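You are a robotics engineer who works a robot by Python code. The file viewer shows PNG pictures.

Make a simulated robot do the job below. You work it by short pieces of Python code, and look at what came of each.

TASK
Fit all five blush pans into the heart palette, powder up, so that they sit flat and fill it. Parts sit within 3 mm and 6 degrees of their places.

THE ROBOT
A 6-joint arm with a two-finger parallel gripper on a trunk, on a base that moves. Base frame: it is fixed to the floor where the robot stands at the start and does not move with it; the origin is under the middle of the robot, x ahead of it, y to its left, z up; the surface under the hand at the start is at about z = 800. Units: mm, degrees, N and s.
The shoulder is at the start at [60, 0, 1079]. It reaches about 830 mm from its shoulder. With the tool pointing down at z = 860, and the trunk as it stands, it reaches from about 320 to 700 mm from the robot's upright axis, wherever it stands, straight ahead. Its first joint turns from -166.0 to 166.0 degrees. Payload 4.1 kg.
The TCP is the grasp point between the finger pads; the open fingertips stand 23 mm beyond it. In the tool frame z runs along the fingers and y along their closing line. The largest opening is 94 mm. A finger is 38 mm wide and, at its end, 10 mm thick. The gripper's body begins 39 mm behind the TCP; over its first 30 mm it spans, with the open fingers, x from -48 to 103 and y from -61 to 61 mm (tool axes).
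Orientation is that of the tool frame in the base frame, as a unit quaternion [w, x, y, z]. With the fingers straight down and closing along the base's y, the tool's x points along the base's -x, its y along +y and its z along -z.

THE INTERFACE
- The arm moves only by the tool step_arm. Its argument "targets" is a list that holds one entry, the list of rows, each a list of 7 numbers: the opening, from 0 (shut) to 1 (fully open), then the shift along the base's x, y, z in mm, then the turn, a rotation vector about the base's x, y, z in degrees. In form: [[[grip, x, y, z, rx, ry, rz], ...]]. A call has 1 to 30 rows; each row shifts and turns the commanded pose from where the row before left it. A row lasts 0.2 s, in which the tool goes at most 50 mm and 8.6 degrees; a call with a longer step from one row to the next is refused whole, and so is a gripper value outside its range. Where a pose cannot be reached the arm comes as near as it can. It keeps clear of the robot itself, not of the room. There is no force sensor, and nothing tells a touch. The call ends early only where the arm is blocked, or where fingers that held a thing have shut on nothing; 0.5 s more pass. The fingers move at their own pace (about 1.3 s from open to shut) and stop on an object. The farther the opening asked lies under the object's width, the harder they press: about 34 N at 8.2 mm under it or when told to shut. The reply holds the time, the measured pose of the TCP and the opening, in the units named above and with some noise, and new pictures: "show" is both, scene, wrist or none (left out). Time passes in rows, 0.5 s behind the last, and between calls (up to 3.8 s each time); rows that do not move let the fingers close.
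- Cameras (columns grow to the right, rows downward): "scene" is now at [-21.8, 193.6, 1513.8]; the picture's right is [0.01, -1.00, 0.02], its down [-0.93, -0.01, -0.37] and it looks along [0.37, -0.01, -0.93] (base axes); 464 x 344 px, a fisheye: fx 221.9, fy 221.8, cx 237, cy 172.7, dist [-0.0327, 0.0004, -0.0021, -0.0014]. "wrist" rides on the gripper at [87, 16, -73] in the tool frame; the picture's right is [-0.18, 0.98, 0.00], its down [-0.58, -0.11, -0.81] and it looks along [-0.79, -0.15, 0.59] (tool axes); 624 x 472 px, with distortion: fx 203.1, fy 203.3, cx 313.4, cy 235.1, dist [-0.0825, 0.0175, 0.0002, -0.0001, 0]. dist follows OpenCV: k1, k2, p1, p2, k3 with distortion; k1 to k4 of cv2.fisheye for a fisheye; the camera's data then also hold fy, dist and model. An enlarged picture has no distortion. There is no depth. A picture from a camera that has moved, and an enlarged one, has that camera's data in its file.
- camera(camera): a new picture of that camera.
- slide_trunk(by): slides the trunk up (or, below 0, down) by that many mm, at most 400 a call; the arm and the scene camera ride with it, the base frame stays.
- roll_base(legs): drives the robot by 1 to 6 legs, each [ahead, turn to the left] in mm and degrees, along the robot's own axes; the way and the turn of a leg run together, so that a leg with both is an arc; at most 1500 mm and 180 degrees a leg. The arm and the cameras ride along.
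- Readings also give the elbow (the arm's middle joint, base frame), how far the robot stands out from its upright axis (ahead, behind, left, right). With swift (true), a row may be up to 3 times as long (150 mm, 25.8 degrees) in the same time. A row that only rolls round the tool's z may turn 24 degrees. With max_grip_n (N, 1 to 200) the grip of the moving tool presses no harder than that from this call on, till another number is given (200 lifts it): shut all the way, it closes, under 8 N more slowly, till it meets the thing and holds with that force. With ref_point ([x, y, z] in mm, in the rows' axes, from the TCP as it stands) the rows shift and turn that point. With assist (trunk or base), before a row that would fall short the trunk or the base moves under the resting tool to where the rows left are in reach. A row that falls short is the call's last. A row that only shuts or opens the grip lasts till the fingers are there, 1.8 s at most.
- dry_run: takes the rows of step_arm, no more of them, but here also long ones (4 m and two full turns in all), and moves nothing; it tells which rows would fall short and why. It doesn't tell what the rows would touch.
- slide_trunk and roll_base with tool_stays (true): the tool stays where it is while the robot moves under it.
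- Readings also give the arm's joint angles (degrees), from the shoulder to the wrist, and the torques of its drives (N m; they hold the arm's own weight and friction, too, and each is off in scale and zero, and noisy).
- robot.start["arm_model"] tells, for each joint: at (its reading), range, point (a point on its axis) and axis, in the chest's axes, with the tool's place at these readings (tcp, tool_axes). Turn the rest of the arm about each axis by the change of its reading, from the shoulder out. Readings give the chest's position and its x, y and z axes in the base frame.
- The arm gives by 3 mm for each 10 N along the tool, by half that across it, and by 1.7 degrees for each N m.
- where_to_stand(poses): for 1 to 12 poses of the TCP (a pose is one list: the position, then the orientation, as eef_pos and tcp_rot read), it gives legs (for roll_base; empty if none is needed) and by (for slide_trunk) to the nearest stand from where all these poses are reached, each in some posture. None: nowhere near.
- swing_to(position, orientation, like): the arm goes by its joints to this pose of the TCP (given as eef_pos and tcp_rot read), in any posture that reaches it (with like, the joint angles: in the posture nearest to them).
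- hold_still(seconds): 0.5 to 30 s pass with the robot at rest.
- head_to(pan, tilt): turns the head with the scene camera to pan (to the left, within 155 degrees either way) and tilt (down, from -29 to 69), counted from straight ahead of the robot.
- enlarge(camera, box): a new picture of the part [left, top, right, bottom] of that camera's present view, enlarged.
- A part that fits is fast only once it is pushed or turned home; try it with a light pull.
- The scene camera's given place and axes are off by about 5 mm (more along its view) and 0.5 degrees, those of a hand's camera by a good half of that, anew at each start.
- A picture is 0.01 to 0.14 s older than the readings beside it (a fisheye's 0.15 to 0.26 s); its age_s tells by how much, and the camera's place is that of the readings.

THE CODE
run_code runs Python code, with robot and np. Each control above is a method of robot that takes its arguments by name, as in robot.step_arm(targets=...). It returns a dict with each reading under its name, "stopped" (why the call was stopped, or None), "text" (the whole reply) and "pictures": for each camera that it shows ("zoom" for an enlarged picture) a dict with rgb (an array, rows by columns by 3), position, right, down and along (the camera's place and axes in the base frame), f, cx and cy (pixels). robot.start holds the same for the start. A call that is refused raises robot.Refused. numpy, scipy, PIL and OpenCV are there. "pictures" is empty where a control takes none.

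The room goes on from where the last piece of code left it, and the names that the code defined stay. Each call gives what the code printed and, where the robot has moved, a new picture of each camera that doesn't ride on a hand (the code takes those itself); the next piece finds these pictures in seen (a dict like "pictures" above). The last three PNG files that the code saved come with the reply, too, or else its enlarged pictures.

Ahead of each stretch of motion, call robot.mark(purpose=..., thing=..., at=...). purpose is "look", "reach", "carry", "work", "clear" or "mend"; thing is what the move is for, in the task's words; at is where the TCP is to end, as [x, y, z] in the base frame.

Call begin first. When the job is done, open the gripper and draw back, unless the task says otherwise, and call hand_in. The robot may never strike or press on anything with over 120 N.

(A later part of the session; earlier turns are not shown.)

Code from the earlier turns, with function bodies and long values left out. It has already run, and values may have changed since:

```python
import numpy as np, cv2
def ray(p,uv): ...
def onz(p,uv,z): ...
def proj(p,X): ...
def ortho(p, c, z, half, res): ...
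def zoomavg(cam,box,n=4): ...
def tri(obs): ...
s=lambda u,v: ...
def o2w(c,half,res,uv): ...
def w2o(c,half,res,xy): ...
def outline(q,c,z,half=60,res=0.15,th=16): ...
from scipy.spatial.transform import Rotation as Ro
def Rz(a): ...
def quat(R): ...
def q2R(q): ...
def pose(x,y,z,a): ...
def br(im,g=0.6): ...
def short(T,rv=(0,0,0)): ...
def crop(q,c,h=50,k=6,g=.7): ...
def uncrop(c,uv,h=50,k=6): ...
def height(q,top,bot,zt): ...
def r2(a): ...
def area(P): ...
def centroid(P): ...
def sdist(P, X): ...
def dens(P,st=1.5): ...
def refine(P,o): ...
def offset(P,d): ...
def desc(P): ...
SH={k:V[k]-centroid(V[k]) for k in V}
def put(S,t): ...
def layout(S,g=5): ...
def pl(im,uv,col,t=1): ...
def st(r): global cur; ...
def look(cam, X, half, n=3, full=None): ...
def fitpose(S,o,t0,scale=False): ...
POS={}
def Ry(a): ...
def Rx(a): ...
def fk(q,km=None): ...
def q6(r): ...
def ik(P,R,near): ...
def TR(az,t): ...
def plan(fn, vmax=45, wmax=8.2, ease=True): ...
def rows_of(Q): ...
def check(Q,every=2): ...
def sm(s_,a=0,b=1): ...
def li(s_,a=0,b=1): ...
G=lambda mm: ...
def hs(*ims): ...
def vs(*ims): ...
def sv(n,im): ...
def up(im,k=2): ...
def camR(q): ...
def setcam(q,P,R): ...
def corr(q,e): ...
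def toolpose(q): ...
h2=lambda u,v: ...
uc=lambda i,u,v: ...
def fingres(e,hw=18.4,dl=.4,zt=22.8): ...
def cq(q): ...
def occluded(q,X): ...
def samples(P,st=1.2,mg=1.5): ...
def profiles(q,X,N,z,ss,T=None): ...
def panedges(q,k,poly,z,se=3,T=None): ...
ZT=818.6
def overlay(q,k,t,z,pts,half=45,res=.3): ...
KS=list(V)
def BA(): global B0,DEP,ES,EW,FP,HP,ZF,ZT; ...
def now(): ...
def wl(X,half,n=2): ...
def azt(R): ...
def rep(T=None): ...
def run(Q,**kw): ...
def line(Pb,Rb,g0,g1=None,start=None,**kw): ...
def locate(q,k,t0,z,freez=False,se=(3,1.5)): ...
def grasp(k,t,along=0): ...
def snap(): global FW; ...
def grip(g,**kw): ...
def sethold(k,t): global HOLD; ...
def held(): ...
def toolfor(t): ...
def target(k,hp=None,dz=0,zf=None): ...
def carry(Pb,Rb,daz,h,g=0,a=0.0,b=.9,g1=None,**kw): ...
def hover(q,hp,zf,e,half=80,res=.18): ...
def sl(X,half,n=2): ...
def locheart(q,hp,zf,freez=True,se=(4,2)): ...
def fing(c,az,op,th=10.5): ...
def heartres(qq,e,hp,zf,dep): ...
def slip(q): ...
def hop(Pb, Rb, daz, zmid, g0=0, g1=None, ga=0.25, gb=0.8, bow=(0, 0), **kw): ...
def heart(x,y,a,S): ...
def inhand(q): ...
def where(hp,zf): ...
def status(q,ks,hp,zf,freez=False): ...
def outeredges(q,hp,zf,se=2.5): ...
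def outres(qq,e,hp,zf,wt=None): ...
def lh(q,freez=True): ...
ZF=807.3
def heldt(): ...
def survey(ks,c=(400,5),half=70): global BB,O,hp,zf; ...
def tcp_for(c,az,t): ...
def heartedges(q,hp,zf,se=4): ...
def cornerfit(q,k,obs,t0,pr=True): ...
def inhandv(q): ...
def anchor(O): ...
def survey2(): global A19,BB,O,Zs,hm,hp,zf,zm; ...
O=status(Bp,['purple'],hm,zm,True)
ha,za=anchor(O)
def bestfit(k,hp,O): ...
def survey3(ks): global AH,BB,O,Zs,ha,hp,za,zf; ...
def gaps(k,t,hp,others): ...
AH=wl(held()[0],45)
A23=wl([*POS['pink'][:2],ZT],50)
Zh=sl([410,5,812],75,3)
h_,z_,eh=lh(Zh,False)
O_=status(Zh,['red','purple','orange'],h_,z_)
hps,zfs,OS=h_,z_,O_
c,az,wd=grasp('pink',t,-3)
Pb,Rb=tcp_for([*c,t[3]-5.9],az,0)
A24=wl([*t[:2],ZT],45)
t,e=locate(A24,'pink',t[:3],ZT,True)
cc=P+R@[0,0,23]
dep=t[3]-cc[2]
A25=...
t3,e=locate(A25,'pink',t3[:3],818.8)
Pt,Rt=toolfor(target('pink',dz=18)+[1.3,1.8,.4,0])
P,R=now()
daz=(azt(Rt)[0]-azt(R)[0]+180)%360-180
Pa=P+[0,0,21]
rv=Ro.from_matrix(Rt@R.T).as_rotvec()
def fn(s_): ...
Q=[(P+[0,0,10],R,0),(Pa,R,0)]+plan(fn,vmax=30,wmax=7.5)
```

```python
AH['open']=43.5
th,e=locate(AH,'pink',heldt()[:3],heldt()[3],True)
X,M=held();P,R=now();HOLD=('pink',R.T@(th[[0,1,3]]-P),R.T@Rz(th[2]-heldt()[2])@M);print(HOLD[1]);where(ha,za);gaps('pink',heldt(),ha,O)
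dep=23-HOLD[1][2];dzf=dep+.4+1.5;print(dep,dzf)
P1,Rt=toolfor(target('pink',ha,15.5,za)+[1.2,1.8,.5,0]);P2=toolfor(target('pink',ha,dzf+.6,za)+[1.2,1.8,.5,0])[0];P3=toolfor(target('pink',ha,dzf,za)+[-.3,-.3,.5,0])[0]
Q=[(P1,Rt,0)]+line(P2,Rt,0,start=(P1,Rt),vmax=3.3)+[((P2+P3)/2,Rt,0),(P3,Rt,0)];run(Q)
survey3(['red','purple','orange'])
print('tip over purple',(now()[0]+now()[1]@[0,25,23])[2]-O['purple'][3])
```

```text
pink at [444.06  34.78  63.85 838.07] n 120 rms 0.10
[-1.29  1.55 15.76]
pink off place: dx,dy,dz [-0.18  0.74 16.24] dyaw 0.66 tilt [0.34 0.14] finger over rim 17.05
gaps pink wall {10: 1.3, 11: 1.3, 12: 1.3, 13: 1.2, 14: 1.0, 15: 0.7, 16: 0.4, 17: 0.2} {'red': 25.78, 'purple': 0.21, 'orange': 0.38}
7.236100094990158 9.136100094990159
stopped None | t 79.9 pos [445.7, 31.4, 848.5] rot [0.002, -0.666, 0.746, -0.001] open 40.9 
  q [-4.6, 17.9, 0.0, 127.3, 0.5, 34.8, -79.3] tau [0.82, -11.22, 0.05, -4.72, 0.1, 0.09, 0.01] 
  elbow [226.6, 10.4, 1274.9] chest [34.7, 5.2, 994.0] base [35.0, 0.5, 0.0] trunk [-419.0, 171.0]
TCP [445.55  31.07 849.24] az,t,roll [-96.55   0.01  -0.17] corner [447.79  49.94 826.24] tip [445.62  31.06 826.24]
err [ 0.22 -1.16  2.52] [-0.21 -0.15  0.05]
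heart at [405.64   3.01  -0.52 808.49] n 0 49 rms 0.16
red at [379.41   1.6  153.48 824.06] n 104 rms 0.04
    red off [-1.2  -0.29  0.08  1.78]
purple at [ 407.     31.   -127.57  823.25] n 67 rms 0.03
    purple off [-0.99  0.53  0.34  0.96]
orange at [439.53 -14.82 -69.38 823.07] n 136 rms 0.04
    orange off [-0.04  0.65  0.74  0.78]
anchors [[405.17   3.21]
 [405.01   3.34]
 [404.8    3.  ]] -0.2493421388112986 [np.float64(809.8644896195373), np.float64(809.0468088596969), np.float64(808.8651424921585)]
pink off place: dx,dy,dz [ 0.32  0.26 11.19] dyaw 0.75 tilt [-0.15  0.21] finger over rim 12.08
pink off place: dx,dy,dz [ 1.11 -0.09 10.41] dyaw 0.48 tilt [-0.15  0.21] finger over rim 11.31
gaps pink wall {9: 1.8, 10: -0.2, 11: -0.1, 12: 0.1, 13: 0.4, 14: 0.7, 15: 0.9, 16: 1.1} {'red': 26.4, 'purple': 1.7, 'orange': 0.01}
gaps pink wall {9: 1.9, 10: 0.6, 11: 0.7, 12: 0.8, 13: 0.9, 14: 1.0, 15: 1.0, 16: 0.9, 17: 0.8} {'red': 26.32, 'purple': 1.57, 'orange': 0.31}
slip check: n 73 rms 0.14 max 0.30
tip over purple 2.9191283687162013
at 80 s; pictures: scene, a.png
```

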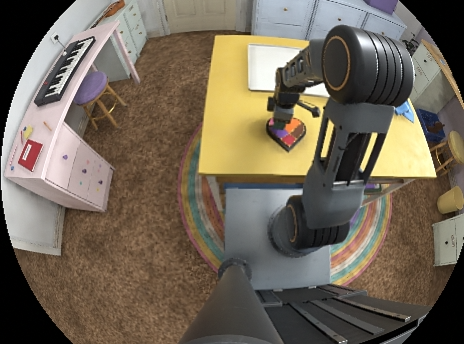

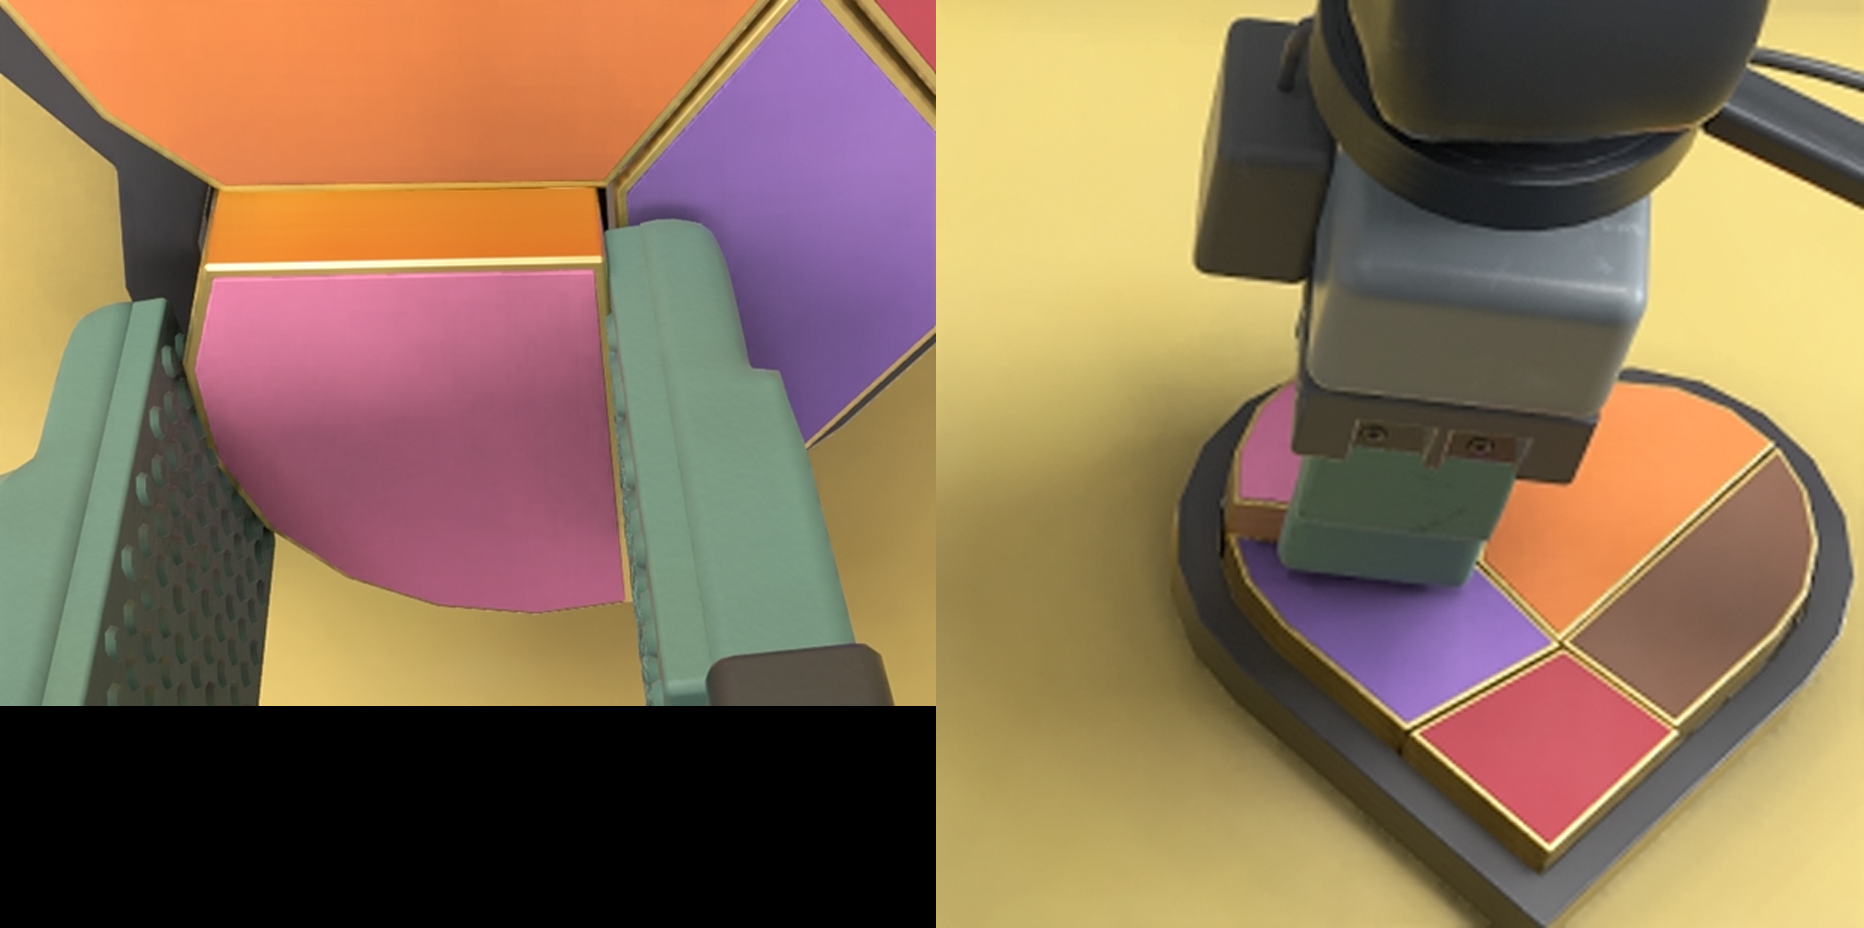

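```python
P,R=now();run([(P+[-1.35,.15,-2.2],R,0)])
survey3(['red','purple','orange'])
print('tip over purple',(now()[0]+now()[1]@[0,25,23])[2]-O['purple'][3])
```

```text
stopped None | t 80.4 pos [446.6, 33.2, 846.4] rot [0.001, -0.666, 0.746, -0.001] open 40.9 
  q [-4.7, 18.1, 0.0, 127.5, 0.3, 34.3, -79.0] tau [0.12, -10.69, -0.14, -4.38, 0.25, 0.16, 0.05] 
  elbow [230.1, 10.0, 1273.4] chest [34.9, 5.2, 994.0] base [35.1, 0.5, 0.0] trunk [-419.0, 171.0]
TCP [445.71  32.74 846.4 ] az,t,roll [-96.53   0.11  -0.25] corner [447.96  51.56 823.36] tip [445.8   32.68 823.4 ]
err [ 1.5   1.51 -0.64] [-0.12 -0.06  0.02]
heart at [406.64   4.08  -0.45 807.83] n 0 49 rms 0.15
red at [380.38   2.69 153.5  823.36] n 104 rms 0.04
    red off [-1.22 -0.25  0.02  1.73]
purple at [ 407.98   32.16 -127.32  822.39] n 65 rms 0.02
    purple off [-0.98  0.61  0.52  0.76]
orange at [440.45 -13.87 -69.14 822.49] n 136 rms 0.05
    orange off [-0.15  0.48  0.92  0.86]
anchors [[406.14   4.37]
 [406.07   4.5 ]
 [405.66   3.84]] -0.08178614879458512 [np.float64(809.1591132024187), np.float64(808.1887780435037), np.float64(808.2906050285923)]
pink off place: dx,dy,dz [-0.47  0.77  9.  ] dyaw 0.70 tilt [-0.22  0.32] finger over rim 9.82
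pink off place: dx,dy,dz [0.4  0.37 8.28] dyaw 0.33 tilt [-0.22  0.32] finger over rim 9.11
gaps pink wall {10: 0.7, 11: 0.8, 12: 0.8, 13: 0.8, 14: 0.9, 15: 0.7, 16: 0.6, 17: 1.3} {'red': 26.04, 'purple': 0.99, 'orange': 0.3}
gaps pink wall {9: 2.8, 10: 1.5, 11: 1.6, 12: 1.6, 13: 1.4, 14: 1.2, 15: 0.8, 16: 0.4, 17: 0.1} {'red': 25.93, 'purple': 0.85, 'orange': 0.72}
slip check: n 73 rms 0.15 max 0.35
tip over purple 0.9009668753220694
at 80 s; pictures: scene, a.png
```

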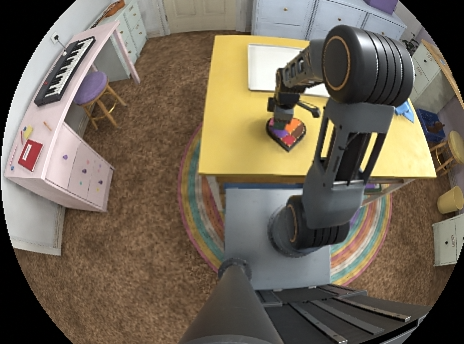

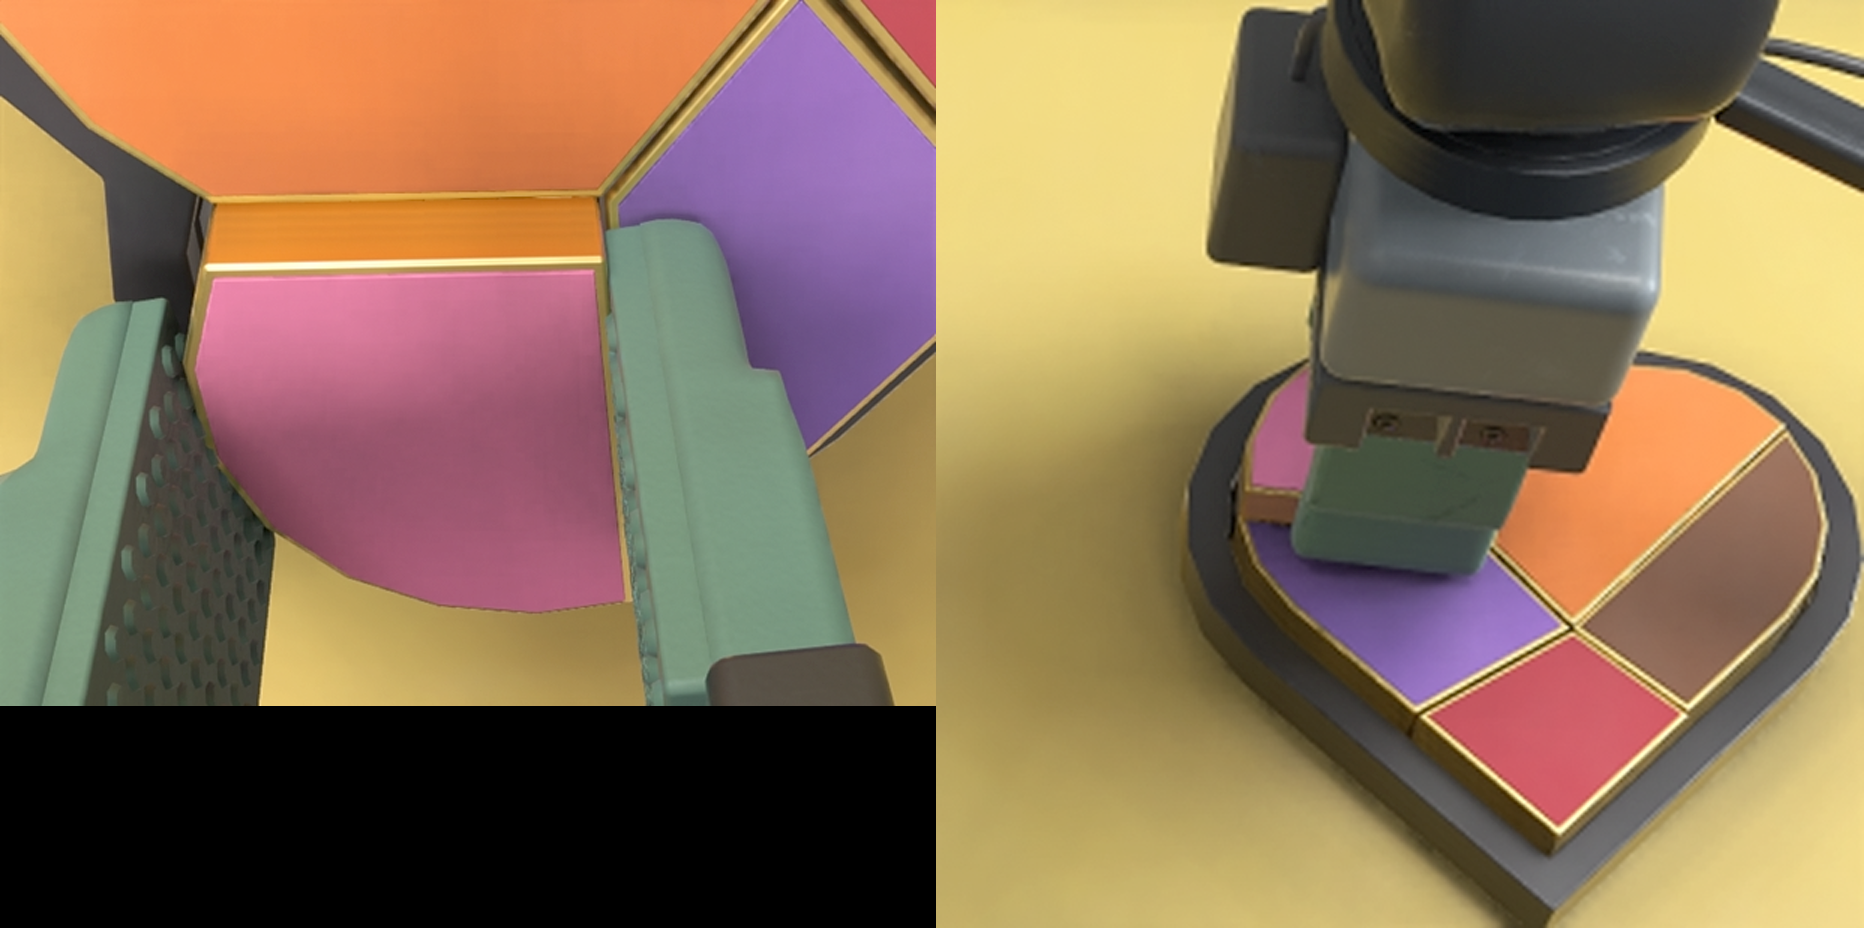

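```python
P,R=now();P1=P+[-.1,-.5,.15];run([(P1,R,0)])
robot.mark(purpose='clear',thing='pink blush pan',at=(P+[0,0,25]).tolist())
grip(G(48))
AH=wl(held()[0],45);Zs=sl(held()[0]-[0,0,8],30,3);BB=wl([412,5,ZF],72);hp,zf,e=lh(BB)
for k in KS: status(wl([*target(k,hp)[:2],821],38),[k],hp,zf,True)
sv('a',hs(br(up(AH['rgb'],1.5),.8),br(up(Zs['rgb']),.8)))
```

```text
stopped None | t 80.7 pos [446.6, 33.2, 846.4] rot [0.001, -0.666, 0.746, -0.001] open 40.8 
  q [-4.7, 18.1, 0.0, 127.6, 0.3, 34.3, -79.0] tau [0.19, -10.74, -0.16, -3.98, 0.1, 0.34, 0.12] 
  elbow [230.1, 10.0, 1273.4] chest [34.9, 5.2, 994.0] base [35.1, 0.5, 0.0] trunk [-419.0, 171.0]
TCP [445.68  32.74 846.43] az,t,roll [-96.55   0.1   -0.28] corner [447.95  51.57 823.4 ] tip [445.79  32.69 823.43]
err [ 0.07  0.51 -0.12] [ 0.01 -0.04 -0.02]
stopped None | t 81.5 pos [445.7, 33.0, 844.5] rot [0.004, -0.666, 0.746, 0.001] open 48.4 
  q [-4.5, 18.0, 0.0, 127.7, 1.0, 34.2, -79.9] tau [0.66, -9.27, 0.26, -4.61, 0.18, 0.29, 0.03] 
  elbow [226.5, 12.2, 1274.9] chest [34.8, 5.3, 994.0] base [35.0, 0.5, 0.0] trunk [-419.0, 171.0]
TCP [443.27  33.1  846.73] az,t,roll [-96.45  -0.38  -0.18] corner [445.49  52.13 823.86] tip [443.36  33.25 823.73]
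heart at [404.99   4.61  -0.42 808.13] n 0 54 rms 0.16
orange at [438.7  -13.54 -69.41 822.73] n 136 rms 0.06
    orange off [-0.26  0.27  0.61  0.8 ]
purple at [ 406.29   32.39 -127.58  822.96] n 62 rms 0.04
    purple off [-1.01  0.31  0.24  1.03]
red at [378.74   3.16 153.58 823.63] n 104 rms 0.04
    red off [-1.23 -0.29  0.08  1.7 ]
brown at [413.51 -32.06  29.59 822.37] n 113 rms 0.04
    brown off [-0.7   0.57  0.43  0.43]
pink at [442.82  34.22  63.08 823.13] n 120 rms 0.08
    pink off [-0.37  0.29 -0.    1.19]
at 82 s; pictures: scene, a.png
```

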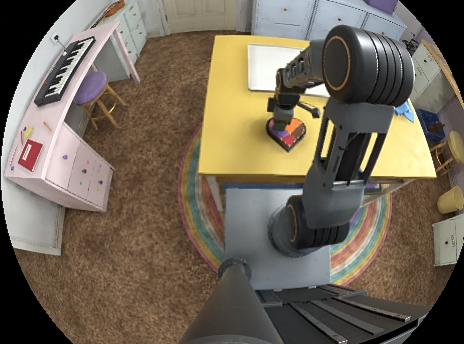

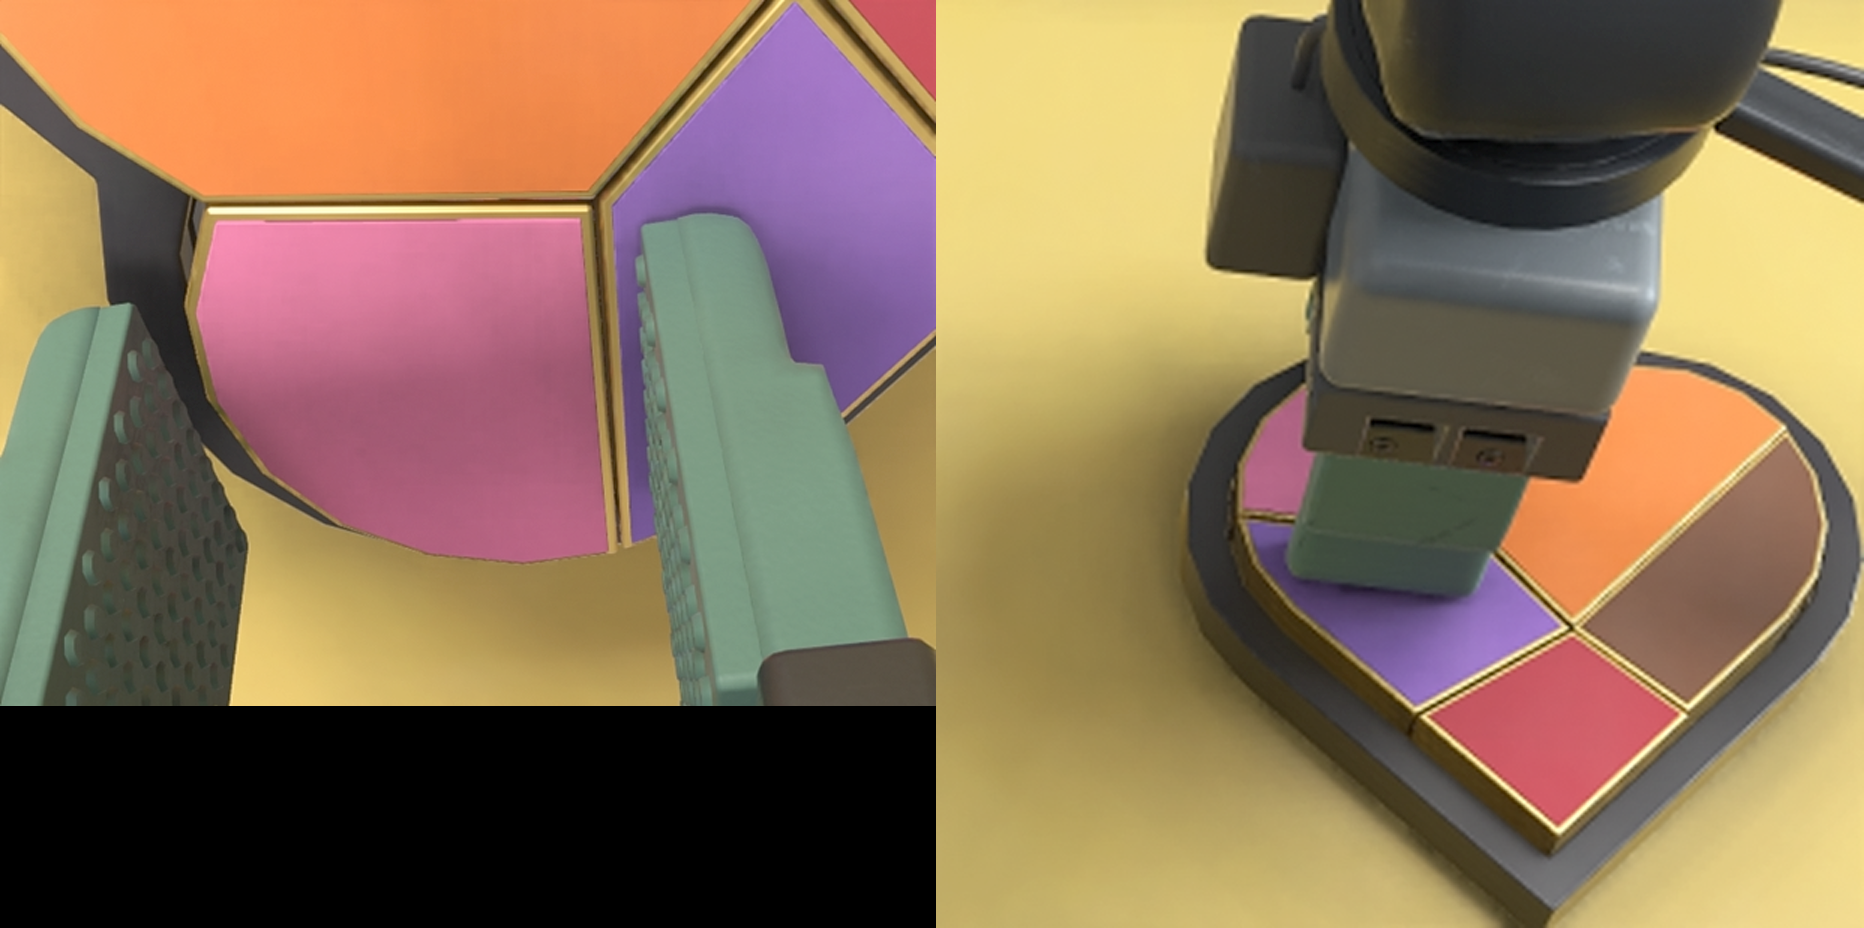

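```python
P,R=now();Pb=np.array([430.,-90,975]);robot.mark(purpose='clear',thing='heart palette',at=Pb.tolist())
Pa=P+[0,0,12]
Q=[(Pa,R,G(48))]+plan(lambda s_:(Pa+(Pb-Pa)*[s_**2,s_**2,1-(1-s_)**1.5],R,G(48)+(1-G(48))*s_),vmax=40);run(Q)
Zh=sl([410,5,812],75,3);h_,z_,eh=lh(Zh,False);O_=status(Zh,KS,h_,z_)
BB=wl([412,5,812],80);hp,zf,e=lh(BB,False);Ow=status(BB,KS,hp,zf)
im=ortho(cq(Zh),(412,5),821,75,.2)
for k in KS: pl(im,w2o((412,5),75,.2,put(SH[k],target(k,h_))),(0,255,0))
sv('a',hs(up(Zh['rgb'],1.6),im));sv('b',br(up(BB['rgb']),.8))
```

```text
stopped None | t 83.4 pos [430.9, -92.6, 973.1] rot [0.002, -0.666, 0.746, 0.002] open 93.8 
  q [16.3, 2.3, 0.0, 121.0, 0.6, 56.9, -100.1] tau [0.04, -8.86, -0.2, -6.54, -0.04, -0.03, 0.14] 
  elbow [145.6, -14.4, 1299.7] chest [34.8, 5.3, 994.0] base [35.1, 0.5, 0.0] trunk [-419.0, 171.0]
TCP [431.17 -94.61 974.26] az,t,roll [-96.47  -0.29  -0.08] corner [433.35 -75.62 951.36] tip [431.21 -94.5  951.26]
err [ 1.17 -4.61 -0.74] [-0.08  0.11 -0.02]
heart at [407.23   4.66  -0.41 807.3 ] n 0 75 rms 0.28
orange at [441.7  -14.1  -69.63 821.1 ] n 136 rms 0.06
    orange off [ 0.49 -0.35  0.38 -0.  ]
purple at [ 409.39   32.18 -127.72  821.1 ] n 123 rms 0.07
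    purple off [-0.14  0.06  0.08 -0.  ]
red at [381.49   3.17 153.51 821.1 ] n 104 rms 0.05
    red off [-0.71 -0.31 -0.   -0.  ]
brown at [416.53 -32.56  29.63 821.1 ] n 128 rms 0.07
    brown off [ 0.08  0.02  0.46 -0.  ]
pink at [445.93  34.01  63.24 821.1 ] n 120 rms 0.10
    pink off [ 0.51  0.02  0.14 -0.  ]
heart at [406.92   2.68  -0.49 807.3 ] n 0 54 rms 0.24
orange at [440.86 -14.78 -69.51 821.1 ] n 136 rms 0.05
    orange off [-0.01  0.99  0.58  0.  ]
purple at [ 408.42   31.63 -127.71  821.1 ] n 123 rms 0.06
    purple off [-0.84  1.49  0.17  0.  ]
red at [380.42   2.5  153.67 821.1 ] n 100 rms 0.05
    red off [-1.47  0.96  0.23  0.  ]
brown at [415.63 -33.36  29.66 821.1 ] n 128 rms 0.05
    brown off [-0.46  1.22  0.56  0.  ]
pink at [445.09  33.41  63.28 821.1 ] n 120 rms 0.07
    pink off [-0.06  1.45  0.27  0.  ]
at 83 s; pictures: scene, a.png, b.png
```

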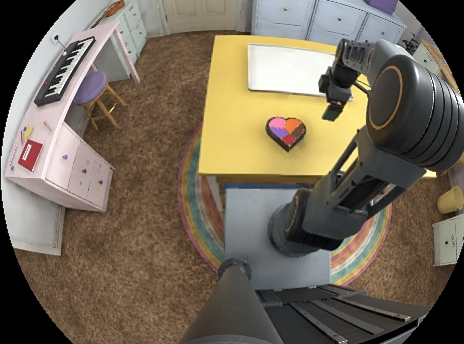

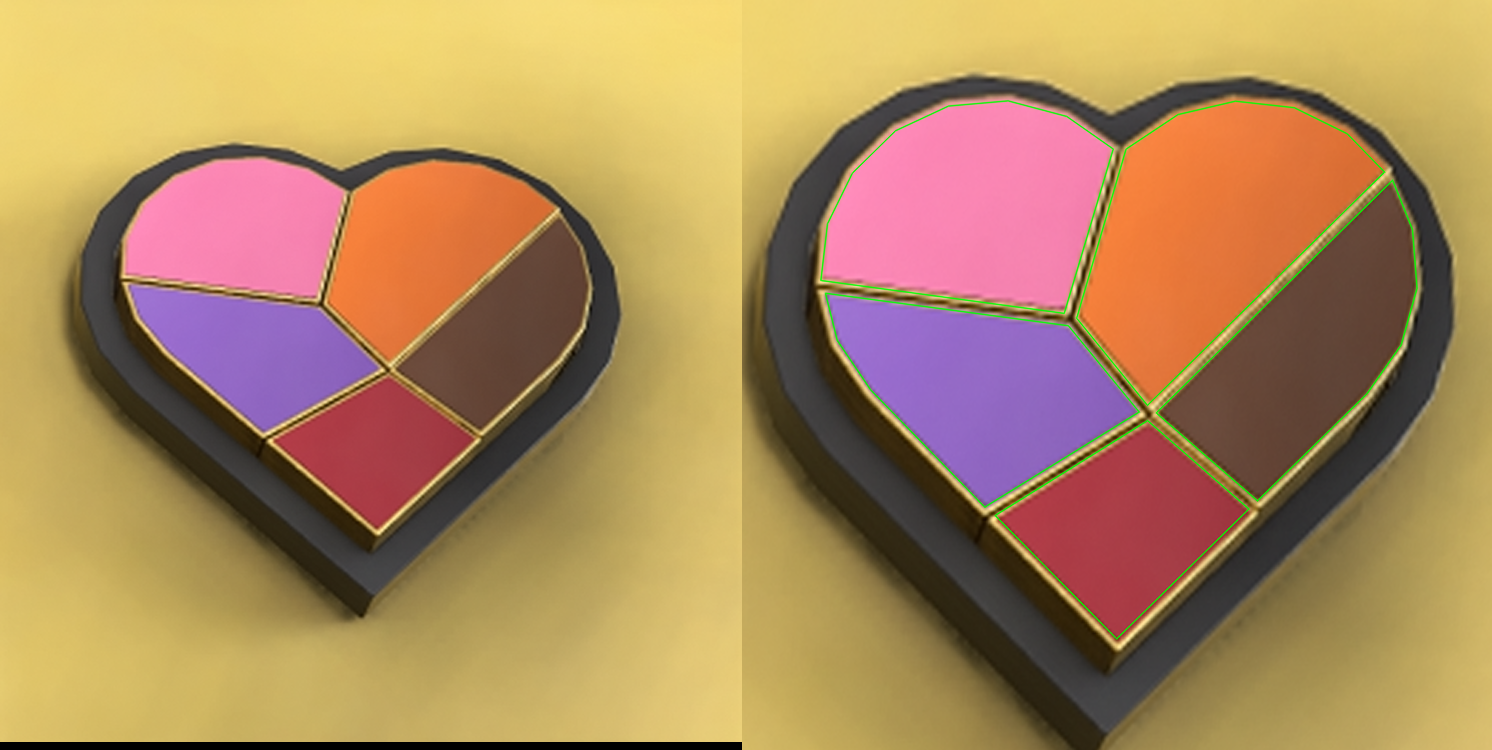

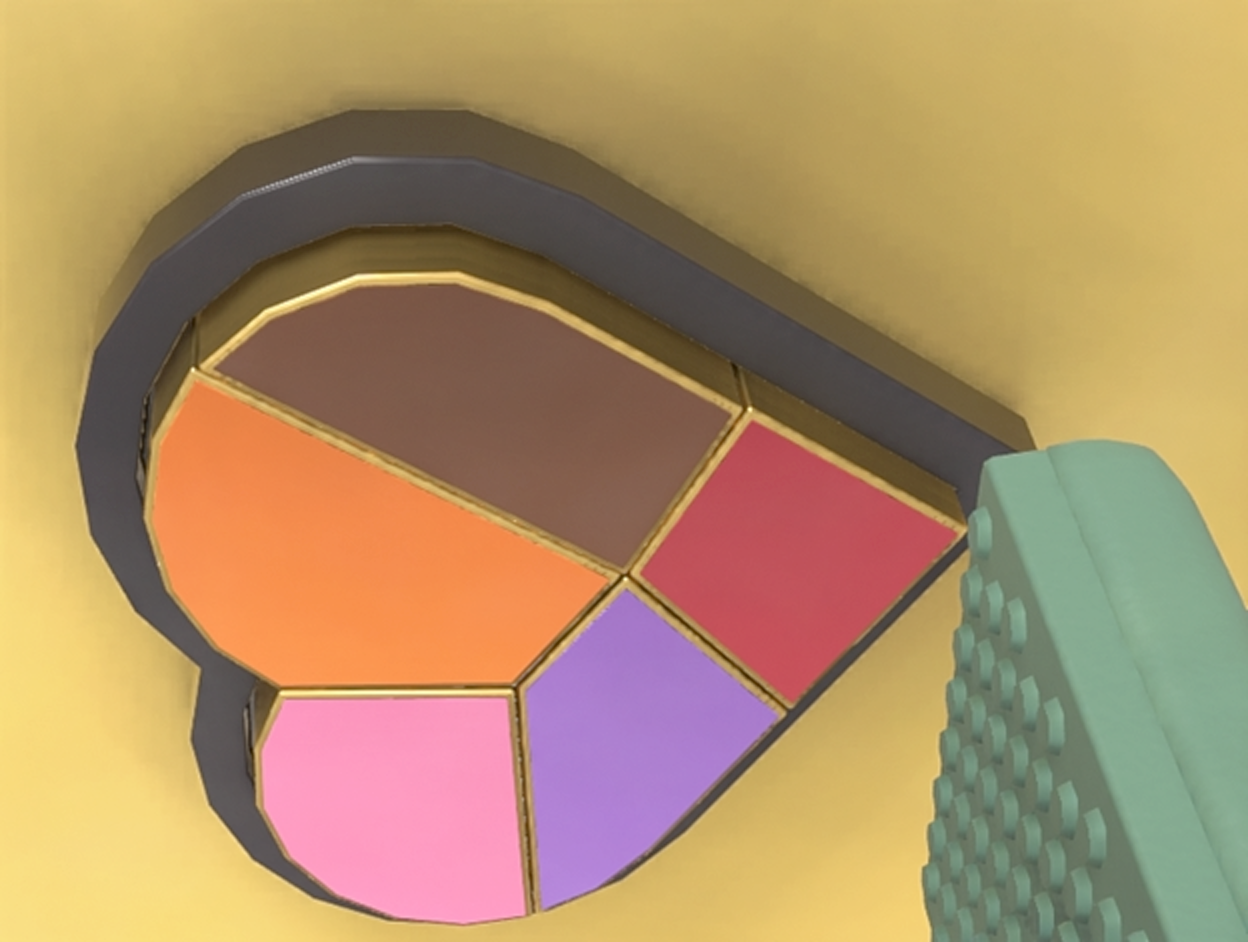

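Request:
hand_in()

```text
Handed in.
```

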